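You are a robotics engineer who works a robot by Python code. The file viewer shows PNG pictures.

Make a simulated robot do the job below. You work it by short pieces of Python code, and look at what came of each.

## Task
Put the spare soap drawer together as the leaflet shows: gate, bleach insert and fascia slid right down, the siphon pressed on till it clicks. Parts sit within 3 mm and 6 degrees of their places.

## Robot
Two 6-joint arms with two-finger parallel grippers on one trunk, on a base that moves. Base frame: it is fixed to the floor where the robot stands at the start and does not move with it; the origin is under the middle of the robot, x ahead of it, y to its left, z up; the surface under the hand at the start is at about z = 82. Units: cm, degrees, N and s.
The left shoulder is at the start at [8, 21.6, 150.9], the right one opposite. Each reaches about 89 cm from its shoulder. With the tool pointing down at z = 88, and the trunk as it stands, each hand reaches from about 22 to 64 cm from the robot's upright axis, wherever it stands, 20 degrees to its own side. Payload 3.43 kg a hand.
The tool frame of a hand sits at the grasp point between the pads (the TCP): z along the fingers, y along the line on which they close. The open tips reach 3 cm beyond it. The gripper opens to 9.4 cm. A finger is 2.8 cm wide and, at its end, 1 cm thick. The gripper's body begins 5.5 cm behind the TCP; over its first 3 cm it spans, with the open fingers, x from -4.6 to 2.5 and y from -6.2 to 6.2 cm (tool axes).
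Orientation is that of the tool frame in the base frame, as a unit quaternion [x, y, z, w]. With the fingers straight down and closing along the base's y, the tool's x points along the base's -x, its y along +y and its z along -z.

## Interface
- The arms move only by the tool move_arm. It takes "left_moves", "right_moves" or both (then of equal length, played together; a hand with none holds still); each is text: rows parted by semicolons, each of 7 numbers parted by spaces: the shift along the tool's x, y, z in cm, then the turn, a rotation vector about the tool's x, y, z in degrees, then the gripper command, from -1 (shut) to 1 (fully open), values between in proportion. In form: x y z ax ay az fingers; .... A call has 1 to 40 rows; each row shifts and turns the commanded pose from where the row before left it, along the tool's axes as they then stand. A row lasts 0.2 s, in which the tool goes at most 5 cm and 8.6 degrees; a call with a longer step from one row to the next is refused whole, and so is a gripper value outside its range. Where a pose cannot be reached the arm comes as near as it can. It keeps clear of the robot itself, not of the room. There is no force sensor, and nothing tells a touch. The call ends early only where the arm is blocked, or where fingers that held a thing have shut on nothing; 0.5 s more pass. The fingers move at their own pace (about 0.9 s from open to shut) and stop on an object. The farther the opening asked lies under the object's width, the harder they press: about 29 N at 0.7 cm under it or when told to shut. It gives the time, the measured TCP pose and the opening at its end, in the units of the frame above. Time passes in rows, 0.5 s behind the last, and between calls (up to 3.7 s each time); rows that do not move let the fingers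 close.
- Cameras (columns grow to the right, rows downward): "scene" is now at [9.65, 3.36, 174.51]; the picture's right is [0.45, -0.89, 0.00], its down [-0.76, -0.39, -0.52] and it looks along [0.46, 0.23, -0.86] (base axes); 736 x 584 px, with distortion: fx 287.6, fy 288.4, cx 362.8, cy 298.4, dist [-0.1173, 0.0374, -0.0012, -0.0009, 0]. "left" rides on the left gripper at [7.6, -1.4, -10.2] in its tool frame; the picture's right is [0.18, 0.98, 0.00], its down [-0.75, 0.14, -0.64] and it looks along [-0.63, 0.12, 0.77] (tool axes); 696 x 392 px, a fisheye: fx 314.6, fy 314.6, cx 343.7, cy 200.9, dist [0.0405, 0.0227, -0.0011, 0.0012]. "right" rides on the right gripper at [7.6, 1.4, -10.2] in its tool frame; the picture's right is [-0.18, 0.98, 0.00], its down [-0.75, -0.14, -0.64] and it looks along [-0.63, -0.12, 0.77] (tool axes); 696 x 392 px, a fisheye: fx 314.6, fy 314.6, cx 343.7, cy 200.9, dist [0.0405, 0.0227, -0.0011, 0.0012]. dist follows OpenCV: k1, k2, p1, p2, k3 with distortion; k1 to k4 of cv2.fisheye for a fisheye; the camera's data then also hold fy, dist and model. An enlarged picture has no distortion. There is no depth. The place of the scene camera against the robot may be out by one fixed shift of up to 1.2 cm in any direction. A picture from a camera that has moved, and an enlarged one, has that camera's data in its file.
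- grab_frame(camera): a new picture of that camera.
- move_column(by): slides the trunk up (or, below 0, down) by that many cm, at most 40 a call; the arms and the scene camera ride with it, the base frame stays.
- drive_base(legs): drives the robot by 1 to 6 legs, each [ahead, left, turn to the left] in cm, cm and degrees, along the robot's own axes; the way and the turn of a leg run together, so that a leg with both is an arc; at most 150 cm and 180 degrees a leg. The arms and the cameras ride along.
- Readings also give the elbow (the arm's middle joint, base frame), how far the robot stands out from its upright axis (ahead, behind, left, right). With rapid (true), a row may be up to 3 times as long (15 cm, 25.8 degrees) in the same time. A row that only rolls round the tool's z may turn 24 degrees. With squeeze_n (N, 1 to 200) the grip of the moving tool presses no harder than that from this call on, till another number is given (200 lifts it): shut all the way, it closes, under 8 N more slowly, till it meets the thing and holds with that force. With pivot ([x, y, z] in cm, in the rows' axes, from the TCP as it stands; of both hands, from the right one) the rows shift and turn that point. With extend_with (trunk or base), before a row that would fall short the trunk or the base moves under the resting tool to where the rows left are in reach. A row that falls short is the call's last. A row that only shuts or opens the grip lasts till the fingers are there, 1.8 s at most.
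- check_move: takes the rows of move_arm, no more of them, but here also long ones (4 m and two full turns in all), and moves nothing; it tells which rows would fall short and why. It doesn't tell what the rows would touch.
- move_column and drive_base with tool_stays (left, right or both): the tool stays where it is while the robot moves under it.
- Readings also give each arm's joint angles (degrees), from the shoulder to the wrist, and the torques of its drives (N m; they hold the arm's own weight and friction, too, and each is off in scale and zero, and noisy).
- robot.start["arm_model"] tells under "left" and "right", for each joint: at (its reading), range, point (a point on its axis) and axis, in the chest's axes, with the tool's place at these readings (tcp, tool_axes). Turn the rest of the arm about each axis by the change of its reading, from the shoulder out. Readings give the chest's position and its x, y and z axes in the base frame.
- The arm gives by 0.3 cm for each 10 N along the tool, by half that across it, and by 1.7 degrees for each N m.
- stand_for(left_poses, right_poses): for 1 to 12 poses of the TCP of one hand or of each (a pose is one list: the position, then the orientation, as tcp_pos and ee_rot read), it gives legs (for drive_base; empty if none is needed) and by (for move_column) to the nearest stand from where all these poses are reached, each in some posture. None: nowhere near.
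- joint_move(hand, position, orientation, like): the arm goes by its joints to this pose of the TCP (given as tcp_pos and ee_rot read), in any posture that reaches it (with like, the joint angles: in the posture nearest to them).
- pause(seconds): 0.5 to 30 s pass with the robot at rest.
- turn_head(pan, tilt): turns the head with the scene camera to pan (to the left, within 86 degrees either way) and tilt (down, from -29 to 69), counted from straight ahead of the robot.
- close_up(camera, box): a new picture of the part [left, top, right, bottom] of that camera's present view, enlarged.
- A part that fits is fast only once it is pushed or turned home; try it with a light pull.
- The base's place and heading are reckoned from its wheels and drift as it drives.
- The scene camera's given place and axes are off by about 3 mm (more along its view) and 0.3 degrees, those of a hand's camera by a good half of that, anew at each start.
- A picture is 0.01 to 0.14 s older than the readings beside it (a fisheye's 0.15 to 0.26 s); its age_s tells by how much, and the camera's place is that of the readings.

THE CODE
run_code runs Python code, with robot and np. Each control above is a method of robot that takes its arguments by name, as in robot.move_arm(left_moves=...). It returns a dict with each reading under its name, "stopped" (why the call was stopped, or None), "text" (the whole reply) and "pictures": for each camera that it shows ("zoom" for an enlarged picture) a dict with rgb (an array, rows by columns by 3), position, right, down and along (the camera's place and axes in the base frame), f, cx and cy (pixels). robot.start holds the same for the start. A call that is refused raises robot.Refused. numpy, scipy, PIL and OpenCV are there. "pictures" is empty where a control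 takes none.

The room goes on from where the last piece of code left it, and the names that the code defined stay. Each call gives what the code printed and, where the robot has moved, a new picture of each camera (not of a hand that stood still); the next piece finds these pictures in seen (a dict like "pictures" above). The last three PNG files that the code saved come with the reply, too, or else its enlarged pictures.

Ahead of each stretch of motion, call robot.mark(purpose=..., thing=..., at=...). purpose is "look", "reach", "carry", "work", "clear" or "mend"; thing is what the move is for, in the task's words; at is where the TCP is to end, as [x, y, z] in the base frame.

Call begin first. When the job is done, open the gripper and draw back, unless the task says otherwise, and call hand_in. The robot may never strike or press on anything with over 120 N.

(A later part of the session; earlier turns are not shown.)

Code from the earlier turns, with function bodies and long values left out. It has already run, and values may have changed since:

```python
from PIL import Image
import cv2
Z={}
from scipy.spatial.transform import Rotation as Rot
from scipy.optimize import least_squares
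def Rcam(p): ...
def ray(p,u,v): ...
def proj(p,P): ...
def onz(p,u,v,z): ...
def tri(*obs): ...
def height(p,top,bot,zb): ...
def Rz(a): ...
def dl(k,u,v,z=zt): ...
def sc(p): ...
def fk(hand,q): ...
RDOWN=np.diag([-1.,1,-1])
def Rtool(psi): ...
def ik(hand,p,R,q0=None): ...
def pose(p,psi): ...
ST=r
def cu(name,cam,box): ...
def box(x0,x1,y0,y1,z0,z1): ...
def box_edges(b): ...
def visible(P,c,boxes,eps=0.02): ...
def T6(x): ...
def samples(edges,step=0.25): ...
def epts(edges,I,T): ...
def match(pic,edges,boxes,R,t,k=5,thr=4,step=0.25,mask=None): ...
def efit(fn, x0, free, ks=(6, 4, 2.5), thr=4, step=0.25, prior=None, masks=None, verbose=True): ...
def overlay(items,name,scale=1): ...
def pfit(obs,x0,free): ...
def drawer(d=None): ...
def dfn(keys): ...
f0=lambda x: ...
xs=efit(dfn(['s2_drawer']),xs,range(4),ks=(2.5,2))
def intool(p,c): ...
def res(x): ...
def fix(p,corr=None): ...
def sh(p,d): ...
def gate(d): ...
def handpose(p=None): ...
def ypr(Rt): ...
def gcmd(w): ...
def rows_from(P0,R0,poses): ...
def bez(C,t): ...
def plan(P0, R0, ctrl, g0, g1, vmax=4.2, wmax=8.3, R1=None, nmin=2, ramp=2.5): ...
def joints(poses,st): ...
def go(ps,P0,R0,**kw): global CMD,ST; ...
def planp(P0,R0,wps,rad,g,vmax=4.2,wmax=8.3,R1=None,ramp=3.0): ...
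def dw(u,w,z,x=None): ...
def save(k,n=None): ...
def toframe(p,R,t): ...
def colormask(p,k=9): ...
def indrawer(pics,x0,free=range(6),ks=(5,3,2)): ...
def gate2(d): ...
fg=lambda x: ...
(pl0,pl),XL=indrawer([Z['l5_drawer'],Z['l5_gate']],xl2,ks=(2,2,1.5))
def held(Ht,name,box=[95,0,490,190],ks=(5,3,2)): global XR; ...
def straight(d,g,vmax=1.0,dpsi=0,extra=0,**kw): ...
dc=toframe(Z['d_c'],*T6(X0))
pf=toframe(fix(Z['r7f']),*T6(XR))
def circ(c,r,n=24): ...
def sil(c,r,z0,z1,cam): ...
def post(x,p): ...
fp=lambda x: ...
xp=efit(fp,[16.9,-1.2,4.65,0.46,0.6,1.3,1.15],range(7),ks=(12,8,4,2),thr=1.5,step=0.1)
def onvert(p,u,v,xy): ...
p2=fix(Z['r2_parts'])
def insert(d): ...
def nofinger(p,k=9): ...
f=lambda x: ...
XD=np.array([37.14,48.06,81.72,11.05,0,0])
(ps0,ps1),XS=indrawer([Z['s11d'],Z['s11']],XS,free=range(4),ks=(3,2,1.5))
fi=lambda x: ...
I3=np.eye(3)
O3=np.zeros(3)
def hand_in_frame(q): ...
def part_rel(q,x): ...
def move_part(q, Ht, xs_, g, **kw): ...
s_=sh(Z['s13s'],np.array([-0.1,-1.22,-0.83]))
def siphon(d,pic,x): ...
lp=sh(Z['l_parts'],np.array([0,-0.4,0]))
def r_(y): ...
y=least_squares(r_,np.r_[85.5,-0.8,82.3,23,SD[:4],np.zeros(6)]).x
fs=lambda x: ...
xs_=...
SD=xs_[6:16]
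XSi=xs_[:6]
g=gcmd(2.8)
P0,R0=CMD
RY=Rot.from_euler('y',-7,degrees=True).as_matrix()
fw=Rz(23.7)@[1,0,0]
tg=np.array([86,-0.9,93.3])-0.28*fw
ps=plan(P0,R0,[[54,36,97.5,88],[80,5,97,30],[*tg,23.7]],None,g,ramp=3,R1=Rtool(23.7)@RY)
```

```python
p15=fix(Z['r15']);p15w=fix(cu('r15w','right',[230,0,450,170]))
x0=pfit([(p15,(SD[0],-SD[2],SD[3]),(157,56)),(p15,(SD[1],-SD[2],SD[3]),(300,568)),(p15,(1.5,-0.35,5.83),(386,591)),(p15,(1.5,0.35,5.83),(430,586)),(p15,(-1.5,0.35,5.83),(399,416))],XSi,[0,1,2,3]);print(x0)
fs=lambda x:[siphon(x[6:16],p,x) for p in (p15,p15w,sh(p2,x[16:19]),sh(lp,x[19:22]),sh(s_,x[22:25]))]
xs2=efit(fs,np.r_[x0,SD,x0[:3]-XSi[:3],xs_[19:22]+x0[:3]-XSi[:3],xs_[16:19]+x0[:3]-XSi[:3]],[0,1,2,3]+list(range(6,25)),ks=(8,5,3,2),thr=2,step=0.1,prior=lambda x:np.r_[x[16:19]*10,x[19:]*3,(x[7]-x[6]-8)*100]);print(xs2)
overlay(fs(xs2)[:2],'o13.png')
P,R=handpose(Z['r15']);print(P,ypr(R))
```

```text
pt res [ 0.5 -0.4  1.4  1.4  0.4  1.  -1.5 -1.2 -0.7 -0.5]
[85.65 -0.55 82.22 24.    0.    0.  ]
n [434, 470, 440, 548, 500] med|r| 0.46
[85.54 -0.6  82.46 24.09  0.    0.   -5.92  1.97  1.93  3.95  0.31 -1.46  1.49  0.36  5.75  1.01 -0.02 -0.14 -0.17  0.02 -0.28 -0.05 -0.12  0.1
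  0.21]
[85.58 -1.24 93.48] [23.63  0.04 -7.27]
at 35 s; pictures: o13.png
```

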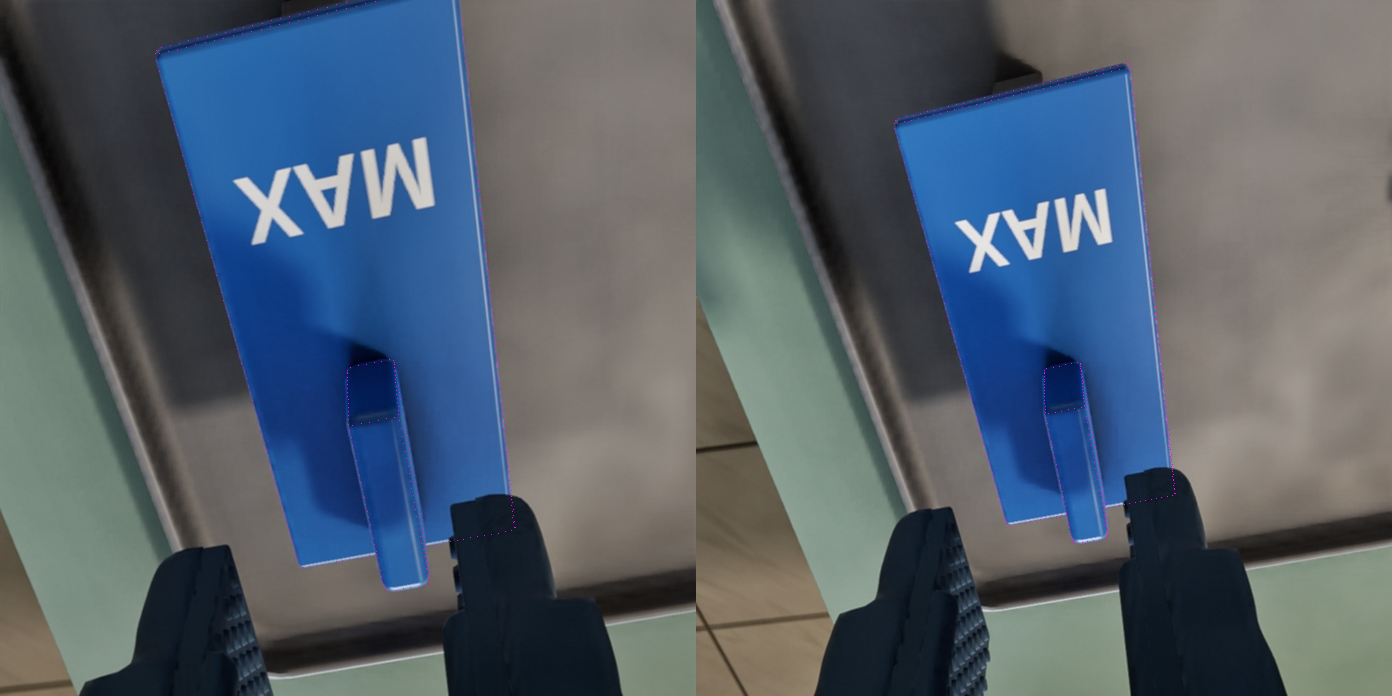

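```python
SD=xs2[6:16]
P0,R0=handpose()
fw=Rz(24)@[1,0,0];tg=np.array([85.57,-0.59,89.7])-0.28*fw
ps=plan(P0,R0,[[tg[0],tg[1],92.3,24],[*tg,24]],None,gcmd(2.8),vmax=1.6,R1=Rtool(24)@RY)
ps+=[(ps[-1][0],ps[-1][1],-1)]
print(joints(ps,ST)[-1])
go(ps,P0,R0)
p16=fix(cu('r16','right',[220,0,460,190]))
f=lambda x:[siphon(SD,p16,x)]
overlay(f(xs2[:6]),'o14.png')
```

```text
[ 85.31  -0.7   89.7   24.    34.94  37.89  46.02   3.15 -77.65 -26.6    0.  ]
t 37.2 stopped None | cmd [85.31 -0.7  89.7 ] [24.  0. -7.] | cam [85.46 -0.37 89.75] [23.9  -0.14 -6.78] | read [85.43, -0.71, 89.82] w 0.69 chest [8.32, 14.14, 143.39] tq [-0.49, 21.63, -0.8, 6.07, 0.06, 0.17, -0.14]
at 37 s; pictures: scene, right, o14.png
```

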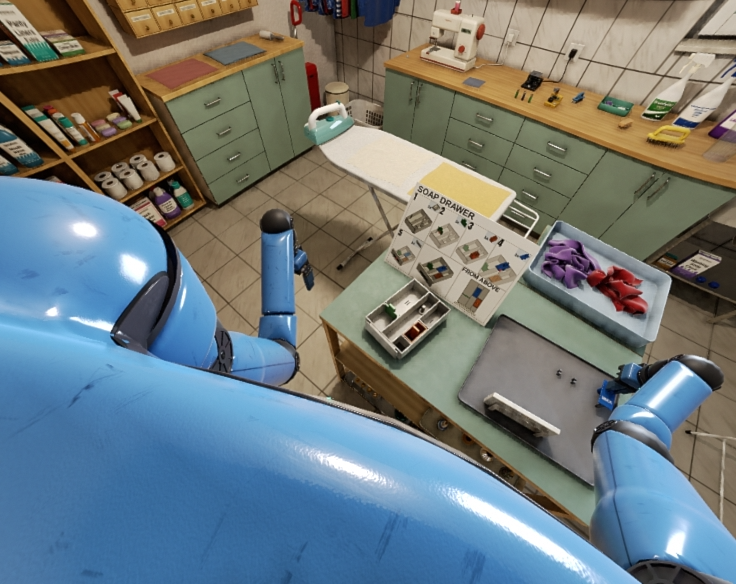

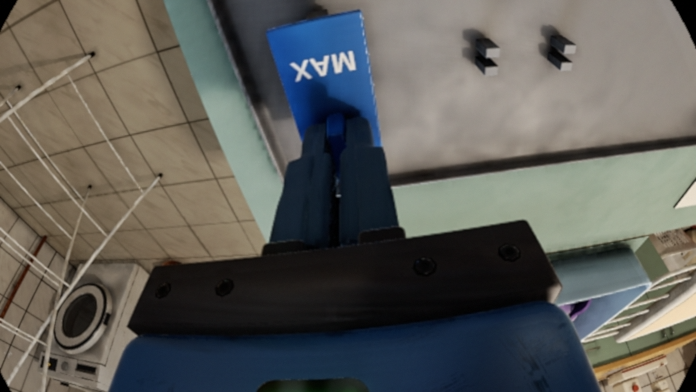

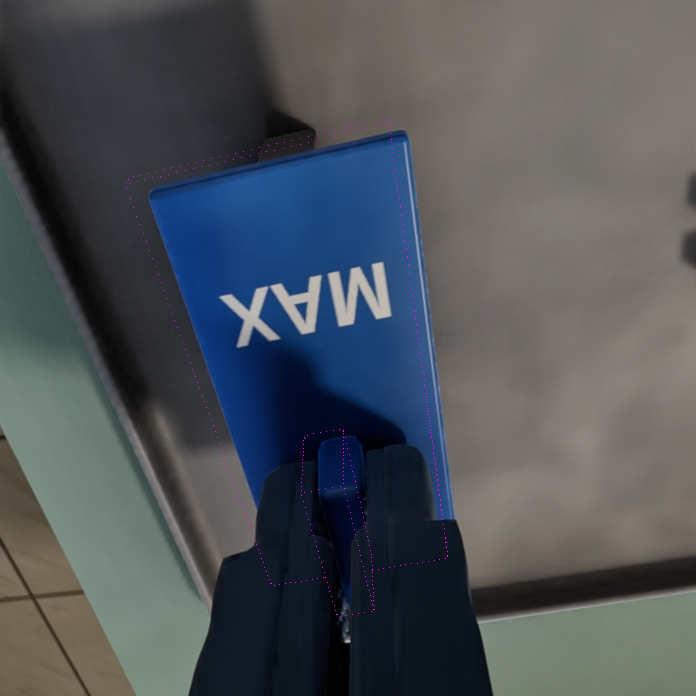

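```python
P0,R0=CMD
P0=(P0+np.array(ST['right_tcp_pos']))/2
fw=Rz(11.05)@[1,0,0];tg=dw(16.93,-1.195,0)-0.3*fw;print(tg)
ps=planp(P0,R0,[[P0[0],P0[1],97.5,24],[tg[0],tg[1],97.5,11.0],[tg[0],tg[1],95.3,11.0]],[(5.5,6),(5,2.0)],-1,R1=Rtool(11.0)@RY)
print(joints(ps,ST)[:,[6,8]].round(1).T)
robot.mark(purpose='carry',thing='siphon',at=[float(tg[0]),float(tg[1]),90.5])
go(ps,P0,R0)
cu('r17','right',[220,0,460,190]);cu('r17d','right',[170,0,560,170]);cu('l17','left',[0,140,70,250]);cu('s17','scene',[395,280,450,330])
save('r17d');save('l17');save('s17')
```

```text
[53.69 50.07 81.72]
[[  49.9   56.7   67.2   74.4   79.6   83.6   86.6   88.7   89.9   90.2   89.6   88.2   85.8   82.4   78.1   72.4   66.9   64. ]
 [ -80.8  -86.6  -94.1  -97.4  -99.2 -100.6 -101.6 -102.4 -102.9 -103.1 -103.2 -102.9 -102.4 -101.6 -100.4  -98.5  -95.6  -93.2]]
t 41.2 stopped None | cmd [53.69 50.07 95.3 ] [11.  0. -7.] | cam [54.04 50.29 95.03] [10.94 -0.14 -7.07] | read [53.8, 50.26, 95.2] w 0.69 chest [8.33, 14.14, 143.39] tq [-0.54, 21.48, -0.82, 6.22, 0.02, 0.21, -0.19]
at 41 s; pictures: scene, right, r17d.png, l17.png, s17.png
```

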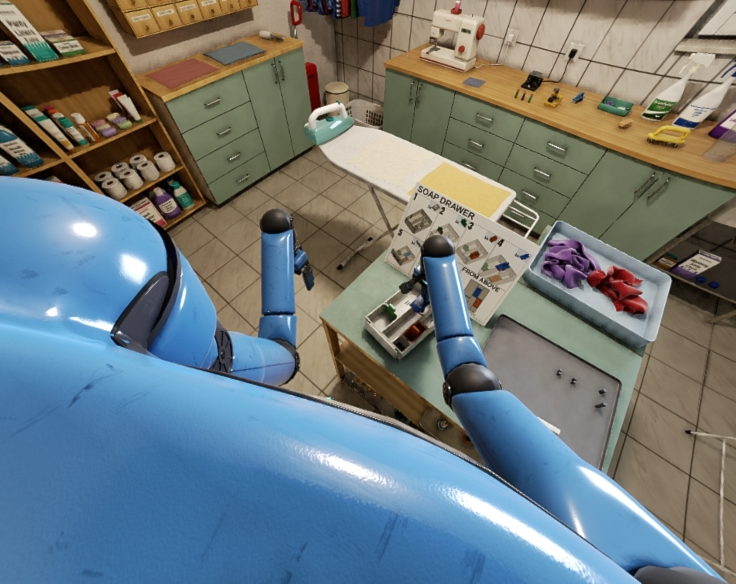

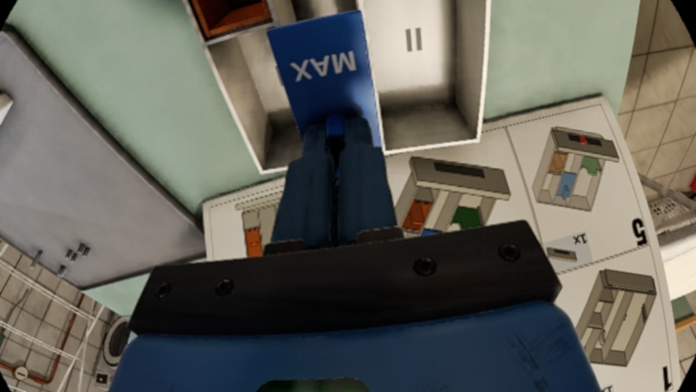

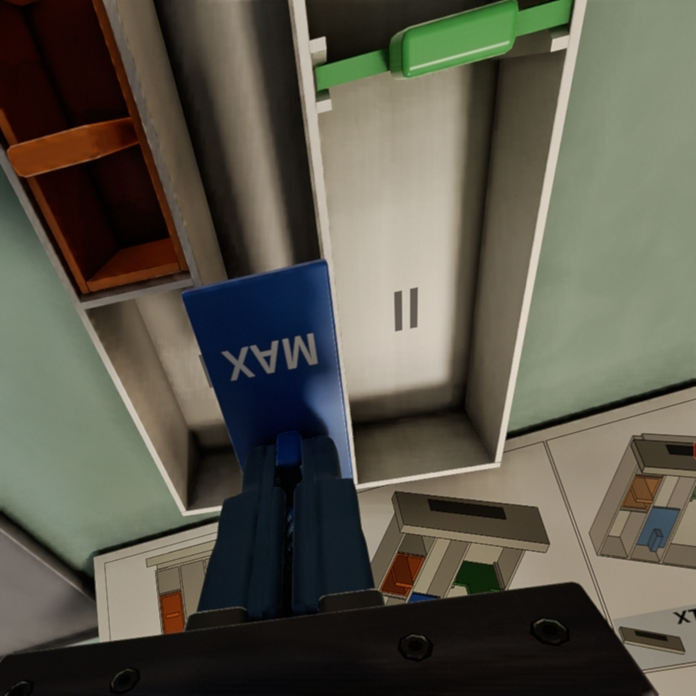

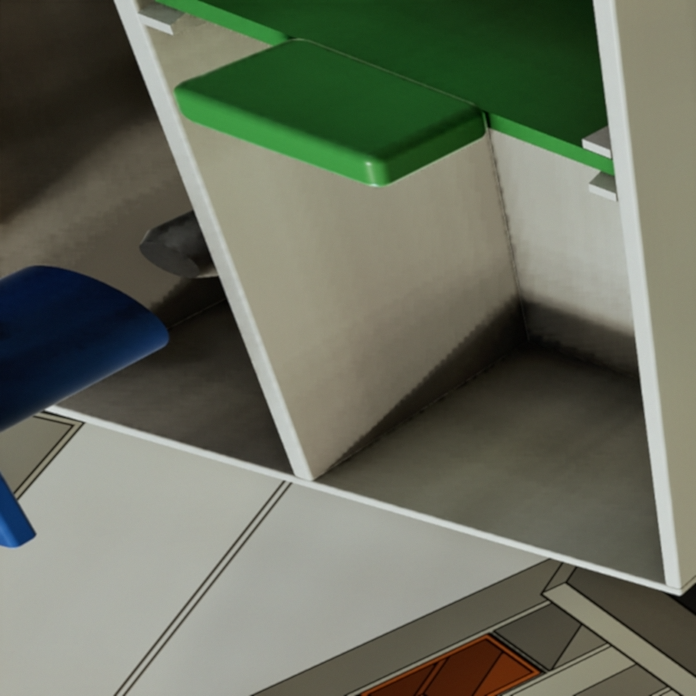

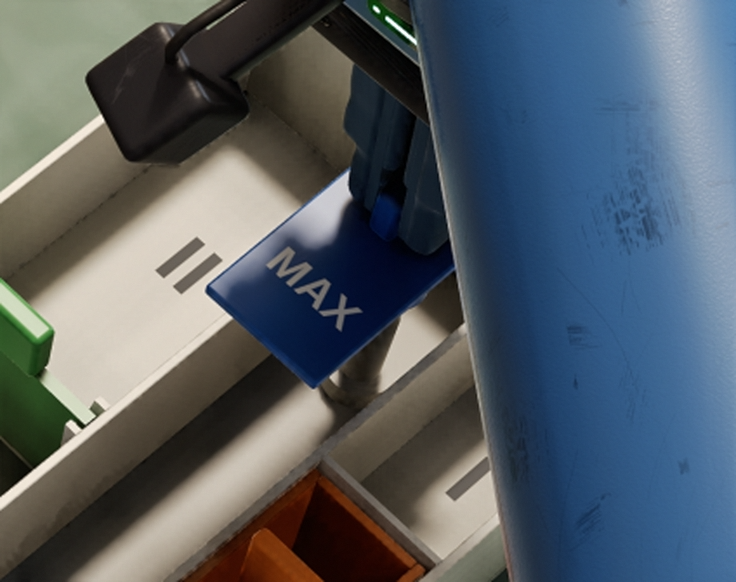

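```python
cu('l17d','left',[0,30,110,240]);cu('l17w','left',[0,120,60,280]);cu('s17d','scene',[358,272,460,365])
p=fix(Z['r17d'])
x0=pfit([(p,(21.93,7.97,5.7),(501,466)),(p,(21.93,-7.97,5.7),(184,516)),(p,(11.925,-7.69,5.7),(85,309)),(p,(8.63,1.6,5.7),(331,109)),(p,(8.63,7.28,5.7),(551,51))],XD,range(4))
(pr0,pr),XR=indrawer([p,fix(Z['r17'])],x0,ks=(3,2,1.5))
p=Z['l17'];q=Z['l17d']
x0=pfit([(p,(21.93,7.97,5.7),(682,595)),(p,(21.656,1.05,5.7),(305,479)),(p,(8.63,1.6,5.7),(172,34)),(p,(8.63,7.28,5.7),(588,190)),(Z['l2_drawer'],(0,7.97,5.7),(286,499)),(Z['l2_drawer'],(0.28,-3.44,5.7),(4,375))],XL,range(4))
(pl0,pl,plw),XL=indrawer([q,p,Z['l17w']],x0,ks=(3,2,1.5))
(ps0,ps1),XS=indrawer([Z['s17d'],Z['s17']],XS,free=range(4),ks=(3,2,1.5))
x0=pfit([(pr,(SD[0],-SD[2],SD[3]),(149,197)),(pr,(SD[0],SD[2],SD[3]),(409,134)),(ps1,(SD[0],SD[2],SD[3]),(207,286)),(ps1,(SD[0],-SD[2],SD[3]),(316,384)),(pl,(0,0,0),(102,306)),(pr,(-1.48,0,5.75),(340,490))],[16.93,-1.2,6.1,0,0,0],range(4));print(x0)
fs=lambda x:[siphon(x[6:16],p,x) for p in (pr,pl,plw,ps1)]
xs3=efit(fs,np.r_[x0,SD],list(range(10))+[15],ks=(6,4,3,2),thr=2,step=0.1,prior=lambda x:(x[6:16]-SD)*20);print(xs3)
fp=lambda x:[(p,*post(x,p),I3,O3) for p in (dc,pf,pl,toframe(Z['s2_drawer'],*T6(xs)))]
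xp2=efit(fp,xp,range(3),ks=(5,3,2),thr=1.5,step=0.1);print(xp2)
it=fs(xs3)
overlay([it[1],(pl,*drawer(),I3,O3),(pl,*post(xp2,pl),I3,O3),it[2],(plw,*drawer(),I3,O3)],'o15.png')
overlay([it[0],(pr,*drawer(),I3,O3),it[3],(ps1,*drawer(),I3,O3)],'o16.png')
```

```text
pt res [-0.2 -0.2 -0.3  0.2 -0.3  0.3  1.1  0.1 -0.6 -0.4]
n [671, 397] med|r| 0.25
 drawer [37.34 48.13 81.61 10.97  0.07  0.13]
pt res [-1.2 -0.9 -0.3 -0.2  1.9  1.4  0.9  0.2 -3.7 -0.6 -2.  -1.6]
n [1160, 469, 604] med|r| 0.46
 drawer [36.92 48.38 81.84 10.43  0.17  0.25]
n [1039, 386] med|r| 0.25
 drawer [37.25 49.29 82.72 10.69  0.    0.  ]
pt res [ 0.4 -0.9 -2.8  1.  -1.4 -2.2  0.2 -1.9  0.1 -0.4  0.3 -1. ]
[17.04 -1.01  5.89  0.73  0.    0.  ]
n [341, 81, 219, 267] med|r| 0.42
[17.07 -1.03  5.99  0.23  0.38 -0.87 -5.92  1.97  1.95  3.9   0.31 -1.46  1.49  0.36  5.75  1.05]
n [101, 103, 27, 102] med|r| 0.26
[16.93 -1.2   4.55  0.46  0.59  1.38  1.05]
at 41 s; pictures: o15.png, o16.png
```

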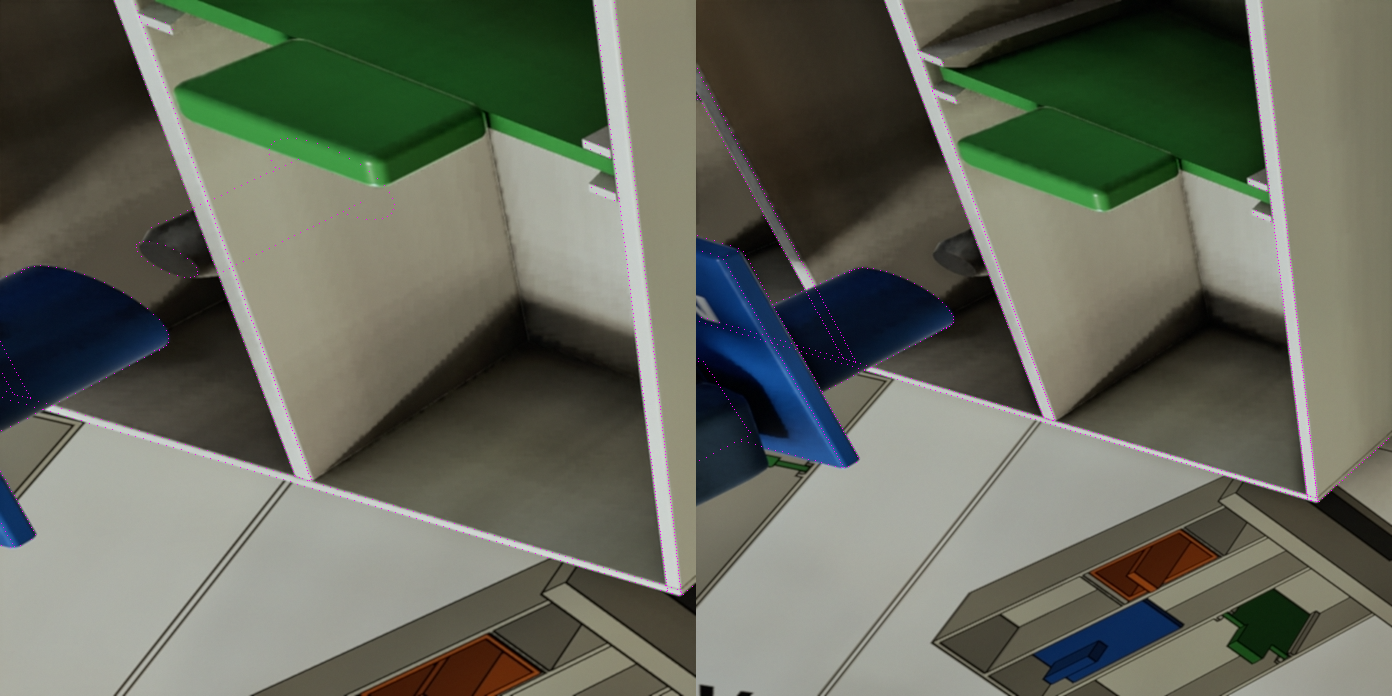

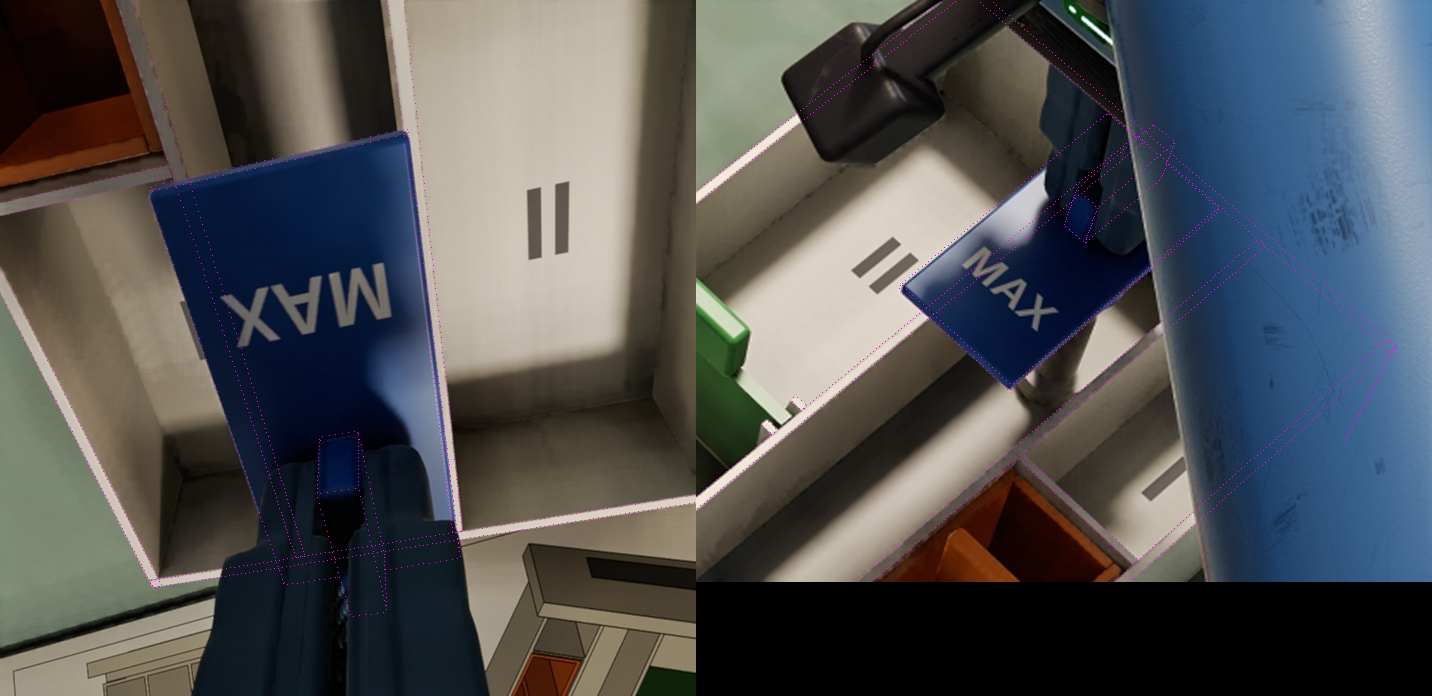

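```python
SD=xs3[6:16];S_t=part_rel(pr,xs3[:6]);print(S_t[0],Rot.from_matrix(RDOWN@S_t[1]).as_euler('xyz',degrees=True))
move_part(pr,S_t,[[16.99,-1.13,5.7,0.1,0.2,-0.6],[16.93,-1.2,5.25,0,0,-0.3],[16.93,-1.2,4.85,0,0,-0.3]],-1)
def reloc(name,box,x0=None,ks=(9,6,4,2,1.5)):
    # fit the drawer in a new hand picture, trying several starts
    global XR
    p=fix(cu(name,'right',box));pm=dict(p,mask=colormask(p));f=lambda x:[(pm,*drawer(),*T6(x))];best=None
    for d in ([0,0],[.2,0],[-.2,0],[0,.2],[0,-.2]):
        x=efit(f,XD+np.r_[d,0,0,0,0],range(4),ks=(6,3),step=0.3,verbose=False);x=efit(f,x,range(6),ks=(2,1.5),step=0.2,verbose=False)
        m=match(*f(x)[0],k=1.0,step=0.2);n=0 if m is None else len(m[0])
        if best is None or n>best[0]: best=(n,x)
    XR=best[1];print(' drawer',best);return toframe(p,*T6(XR))
def part_now(q,Ht):
    P,R=hand_in_frame(q);x=np.r_[P+R@Ht[0],Rot.from_matrix(R@Ht[1]).as_euler('xyz',degrees=True)[[2,0,1]]];print(' part',x,'tcp',P);return x
q=reloc('r18',[150,0,580,190]);x1=part_now(q,S_t)
cu('l18d','left',[0,30,110,240]);cu('l18','left',[0,140,70,250])
(pl0,pl),XL=indrawer([Z['l18d'],Z['l18']],XL,ks=(3,2,1.5))
overlay([siphon(SD,pl,x1),(pl,*drawer(),I3,O3),(pl,*post(xp2,pl),I3,O3),(q,*drawer(),I3,O3),siphon(SD,q,x1)],'o17.png')
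```

```text
[0.64 0.04 7.45] [0.62 6.33 0.28]
t 42.1 stopped None | cmd [53.76 50.12 94.04] [10.84 -0.59 -6.63] | cam [53.84 50.19 94.  ] [10.68 -0.71 -6.41] | read [53.78, 50.17, 93.98] w 0.69 chest [8.31, 14.18, 143.39] tq [-0.58, 21.46, -1.26, 6.56, -0.06, 0.16, -0.21]
 drawer (596, array([37.22, 48.18, 81.62, 10.96, -0.17, -0.01]))
 part [16.89 -1.26  4.91 -0.08  0.05 -0.07] tcp [16.7  -1.23 12.38]
n [1100, 449] med|r| 0.47
 drawer [36.9  48.39 81.8  10.48  0.15  0.18]
at 42 s; pictures: scene, right, o17.png
```

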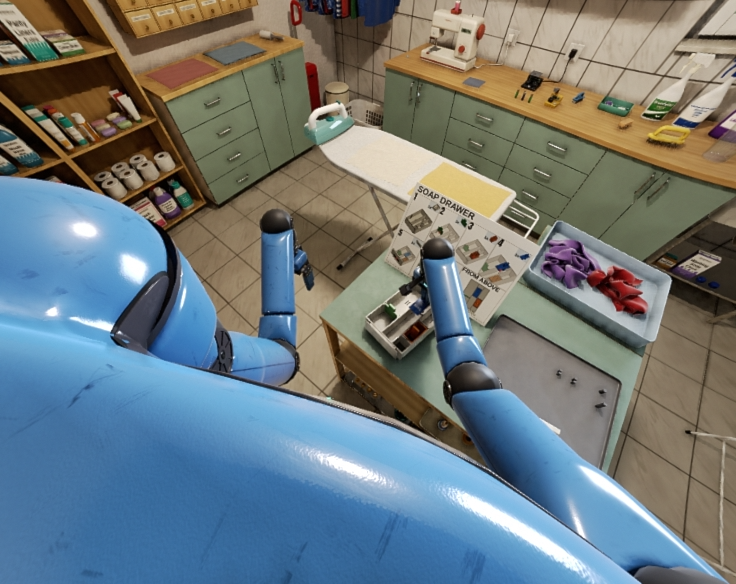

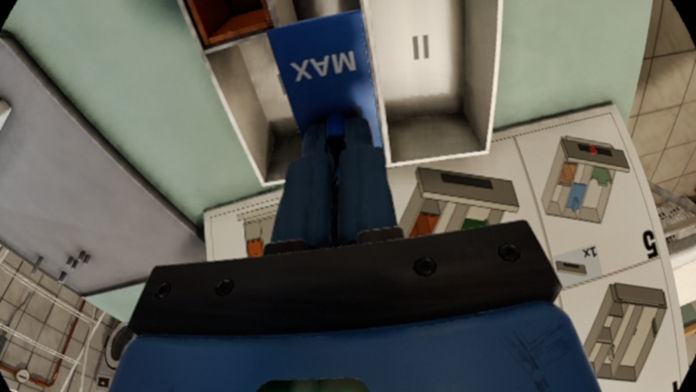

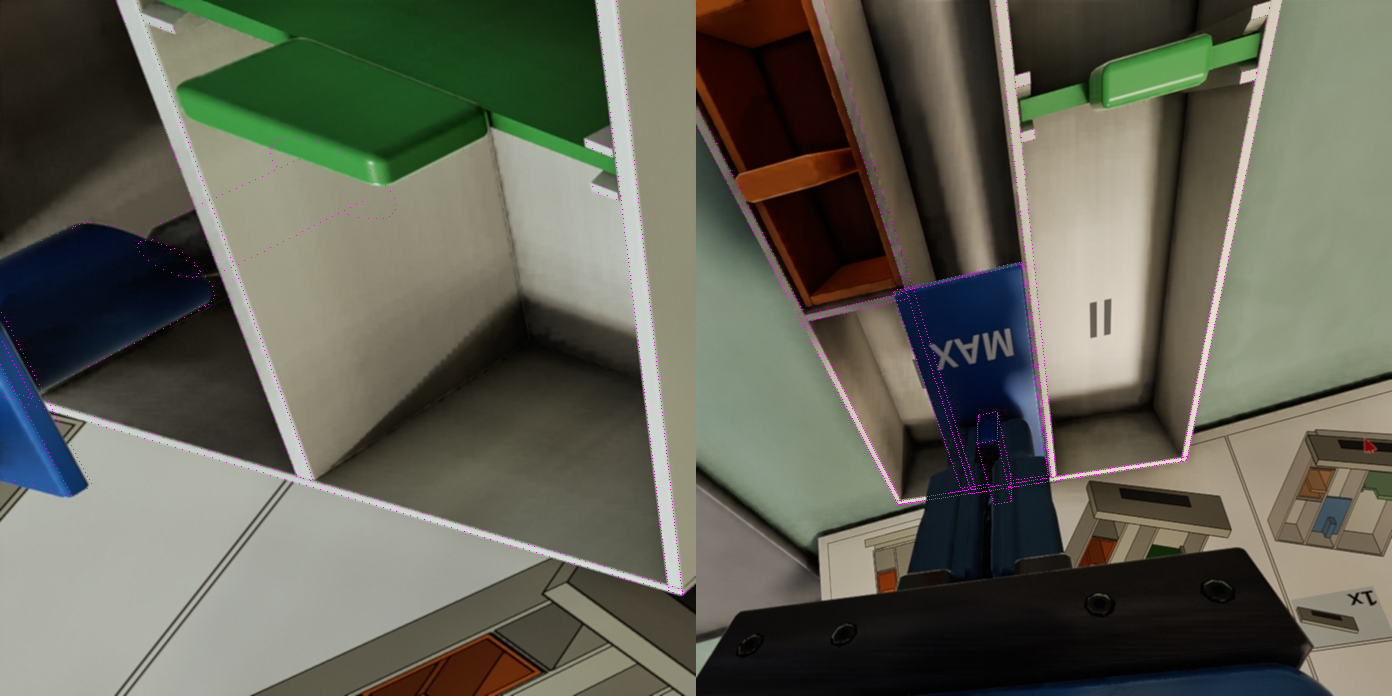

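```python
move_part(q,S_t,[[16.93,-1.21,z,0,0,-0.1] for z in (4.6,4.2,3.7,3.1,2.5,2.0,1.6,1.3)],-1)
q=reloc('r19',[100,0,620,230]);x1=part_now(q,S_t)
cu('l19d','left',[0,30,110,240]);cu('l19','left',[0,120,70,250])
(pl0,pl),XL=indrawer([Z['l19d'],Z['l19']],XL,ks=(4,3,2,1.5))
overlay([siphon(SD,pl,x1),(pl,*drawer(),I3,O3),(q,*drawer(),I3,O3),siphon(SD,q,x1)],'o18.png')
```

```text
t 43.9 stopped None | cmd [53.79 50.12 90.49] [10.84 -0.59 -6.43] | cam [53.75 50.26 90.69] [10.62 -0.58 -6.55] | read [53.66, 50.23, 90.62] w 0.69 chest [8.2, 14.21, 143.34] tq [-0.6, 19.05, -0.86, 5.28, 0.17, 0.29, -0.19]
 drawer (705, array([37.14, 48.23, 81.79, 10.88, -0.09, -0.08]))
 part [16.9  -1.18  1.4  -0.05  0.1  -0.13] tcp [16.7  -1.15  8.88]
n [1104, 526] med|r| 0.48
 drawer [36.92 48.33 81.81 10.51  0.2   0.12]
at 44 s; pictures: scene, right, o18.png
```

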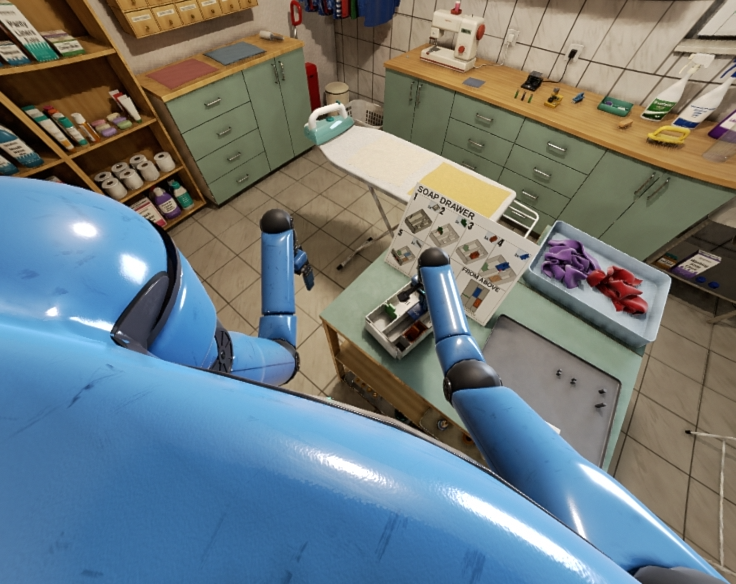

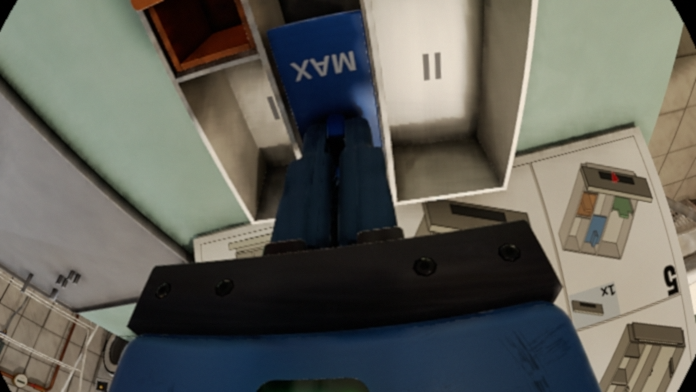

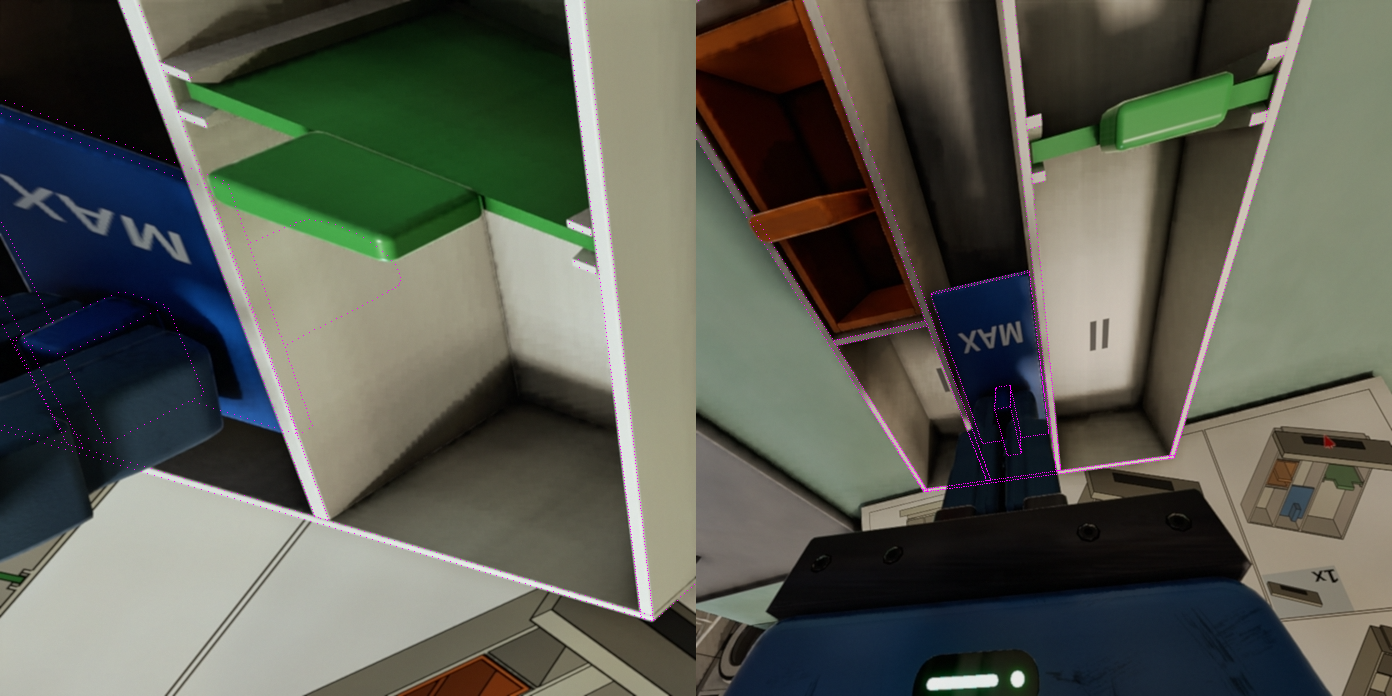

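```python
robot.mark(purpose='work',thing='siphon',at=[53.75,50.2,90.5])
def rel(ds,g,**kw):
    P0,R0=CMD
    return go([(P0+np.array([0,0,d]),R0,g) for d in ds],P0,R0,**kw)
rel([-0.3,-0.6,-0.85,-1.0,-1.0],-1)
q=reloc('r20',[100,0,620,230]);x1=part_now(q,S_t)
cu('r20s','right',[220,0,460,190])
cu('l20d','left',[0,30,110,240]);cu('l20','left',[0,120,70,250])
save('r20s');save('l20')
```

```text
t 45.0 stopped None | cmd [53.79 50.12 89.49] [10.84 -0.59 -6.43] | cam [53.87 50.25 90.41] [10.71 -0.33 -6.61] | read [53.66, 50.22, 90.62] w 0.69 chest [8.0, 13.93, 143.47] tq [-0.32, 9.47, -0.88, -0.5, 0.36, 1.14, -0.22]
 drawer (694, array([37.22, 48.2 , 81.71, 11.04, -0.1 ,  0.14]))
 part [16.94 -1.18  1.27 -0.09  0.37 -0.43] tcp [16.71 -1.19  8.74]
at 45 s; pictures: scene, r20s.png, l20.png
```

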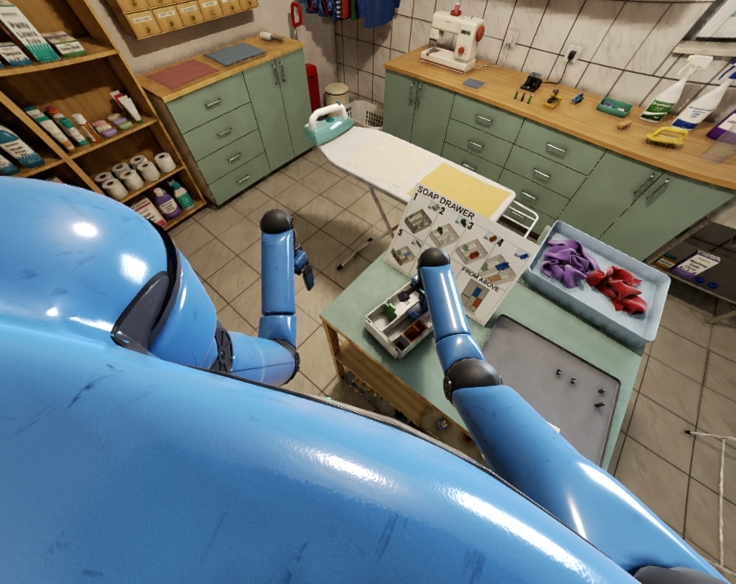

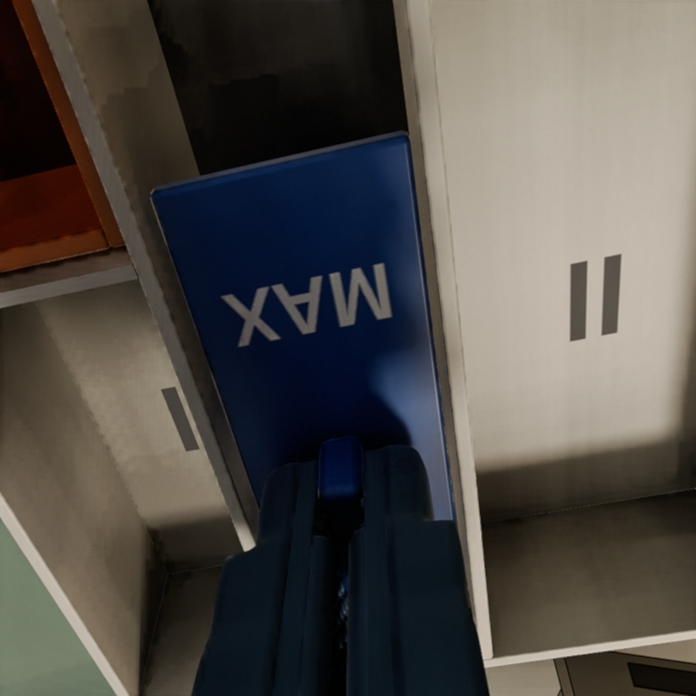

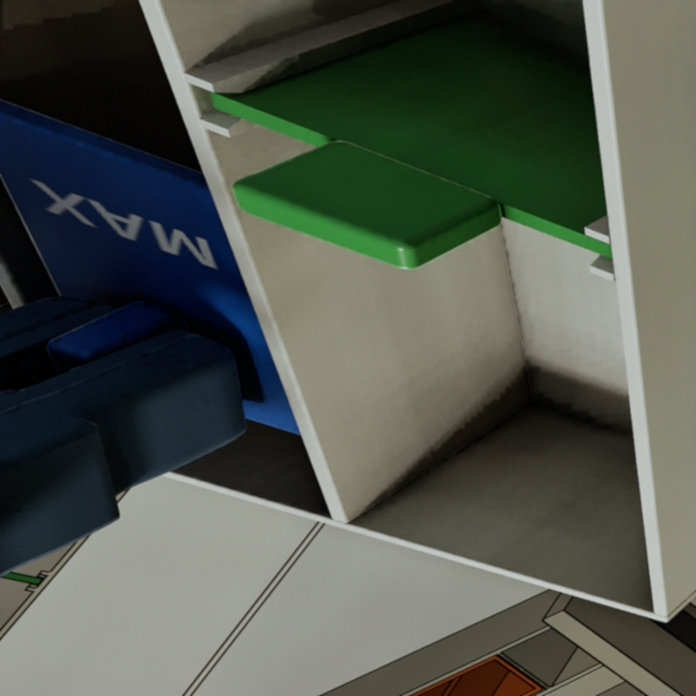

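```python
rel([-0.3,-0.55,-0.55],-1)
q=reloc('r21',[100,0,620,230]);x1=part_now(q,S_t)
cu('r21s','right',[220,0,460,190])
save('r21s')
```

```text
t 45.7 stopped None | cmd [53.79 50.12 88.94] [10.84 -0.59 -6.43] | cam [53.71 50.18 90.37] [10.65 -0.32 -7.06] | read [53.7, 50.23, 90.47] w 0.72 chest [7.76, 13.77, 143.41] tq [-2.4, 6.09, -0.47, -1.48, 1.04, 1.06, -0.14]
 drawer (685, array([37.11, 48.14, 81.61, 11.01, -0.19, -0.13]))
 part [16.97 -1.18  1.25 -0.11  0.46 -0.6 ] tcp [16.71 -1.2   8.72]
at 46 s; pictures: scene, r21s.png
```

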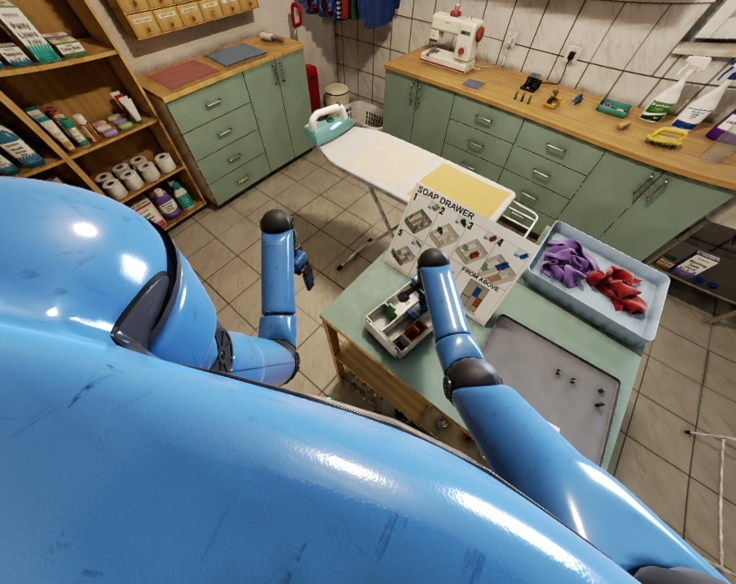

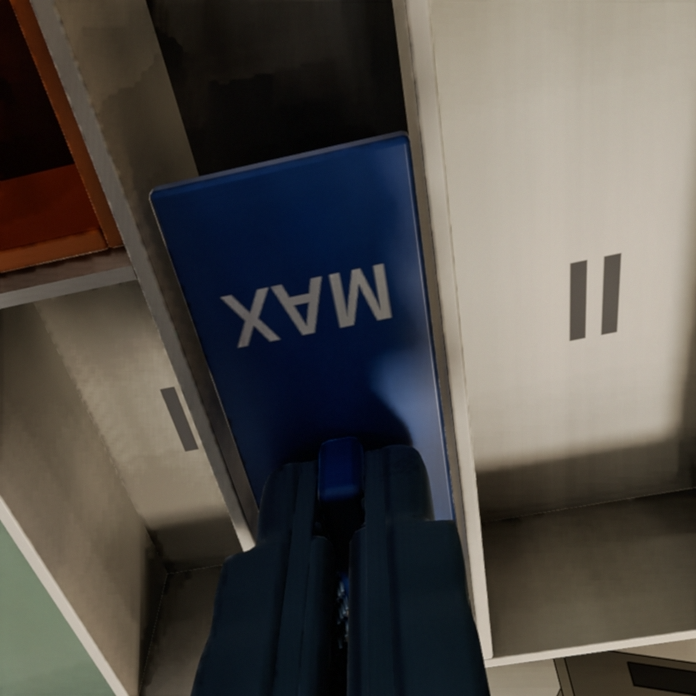

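```python
rel([0.5,1.1,1.55,1.8,2.0],-1)
q=reloc('r22',[100,0,620,230]);x1=part_now(q,S_t)
cu('r22s','right',[220,0,460,190]);cu('l22','left',[0,120,130,260])
save('r22s');save('l22')
```

```text
t 47.2 stopped None | cmd [53.79 50.12 90.94] [10.84 -0.59 -6.43] | cam [53.86 50.17 90.7 ] [10.65 -0.76 -6.86] | read [53.7, 50.22, 90.62] w 0.69 chest [8.34, 14.34, 143.31] tq [-1.0, 22.98, -0.4, 8.11, 0.05, -0.04, -0.15]
 drawer (692, array([37.22, 48.07, 82.14, 10.91, -0.79,  0.09]))
 part [16.98 -1.17  1.11 -0.07  0.62 -0.62] tcp [16.72 -1.21  8.58]
at 47 s; pictures: scene, left, r22s.png, l22.png
```

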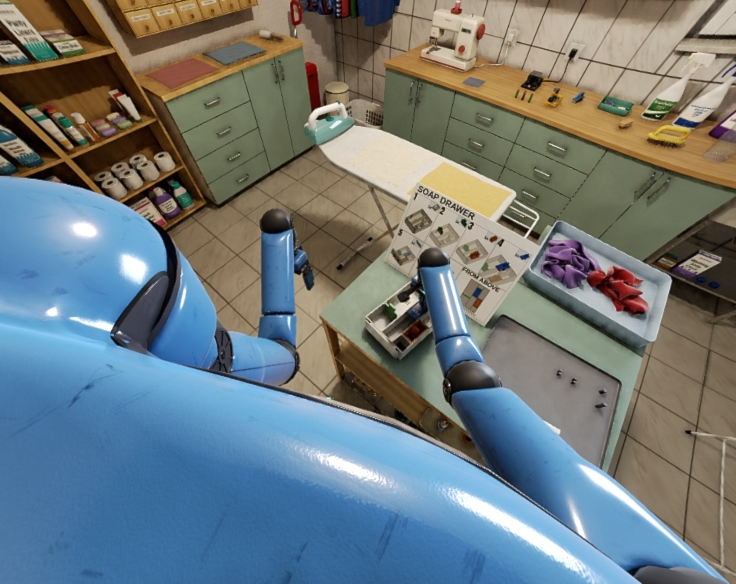

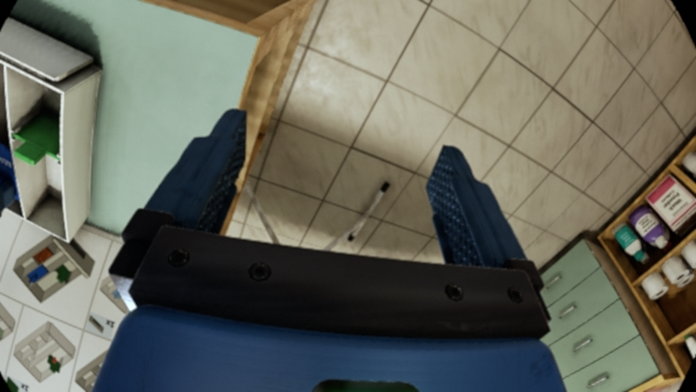

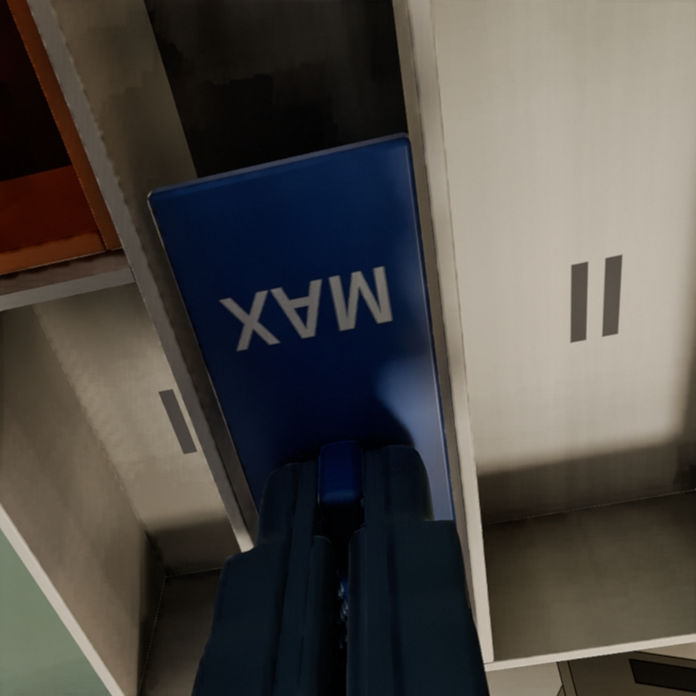

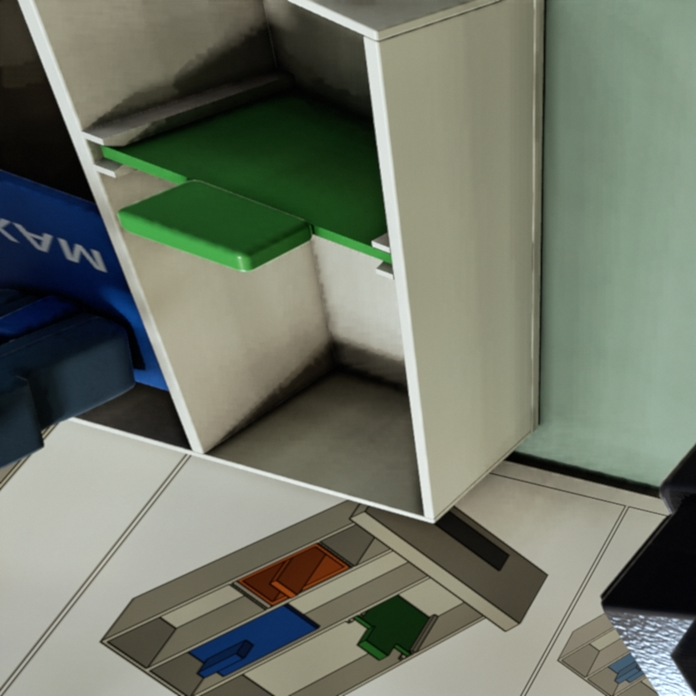

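```python
cu('l22d','left',[0,30,110,240]);cu('s22d','scene',[358,272,460,365])
print(XL,XS)
p=Z['l22']
x0=pfit([(p,(21.93,7.97,5.7),(434,523)),(p,(21.656,1.05,5.7),(197,452)),(p,(8.63,1.6,5.7),(115,177)),(p,(8.63,7.28,5.7),(376,271)),(p,(0,7.97,5.7),(378,31))],XL,range(6));print(x0)
_,xl_=indrawer([Z['l22d'],Z['l22']],x0,ks=(3,2,1.5))
def shift(a,b,box):
    x0,y0,x1,y1=box;A=cv2.cvtColor(a['rgb'],cv2.COLOR_RGB2GRAY)[y0:y1,x0:x1].astype(np.float32);B=cv2.cvtColor(b['rgb'],cv2.COLOR_RGB2GRAY)[y0:y1,x0:x1].astype(np.float32)
    return np.round(cv2.phaseCorrelate(A,B,cv2.createHanningWindow(A.shape[::-1],cv2.CV_32F))[0],2)
for n,b in dict(drawer_corner=(250,470,340,540),table_corner=(500,420,590,500),leaflet=(10,630,90,696),drawer_back=(270,630,340,696)).items(): print(n,shift(Z['l18d'],Z['l22d'],b))
for n,b in dict(MAX=(210,250,410,370),II=(540,230,660,360),corner=(440,620,520,696)).items(): print(n,shift(Z['r20s'],Z['r22s'],b))
Image.fromarray(np.hstack([Z['l18d']['rgb'][400:,:420],Z['l22d']['rgb'][400:,:420]])).resize((1400,494),Image.BICUBIC).save('cmp.png')
```

```text
[36.92 48.33 81.81 10.51  0.2   0.12] [37.25 49.29 82.72 10.69  0.    0.  ]
pt res [-0.6 -0.9 -0.5  0.2  0.4 -0.   1.4  1.4 -0.8 -0.7]
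[37.08 48.09 82.14 10.55 -0.88  0.13]
n [1103, 664] med|r| 0.48
 drawer [37.08 48.14 82.12 10.58 -0.52  0.14]
drawer_corner [-2.07  0.71]
table_corner [-0.02 -0.48]
leaflet [-23.27  18.86]
drawer_back [-1.02  0.25]
MAX [-0.68  3.78]
II [0.77 1.49]
corner [0.78 3.56]
at 47 s; pictures: cmp.png
```

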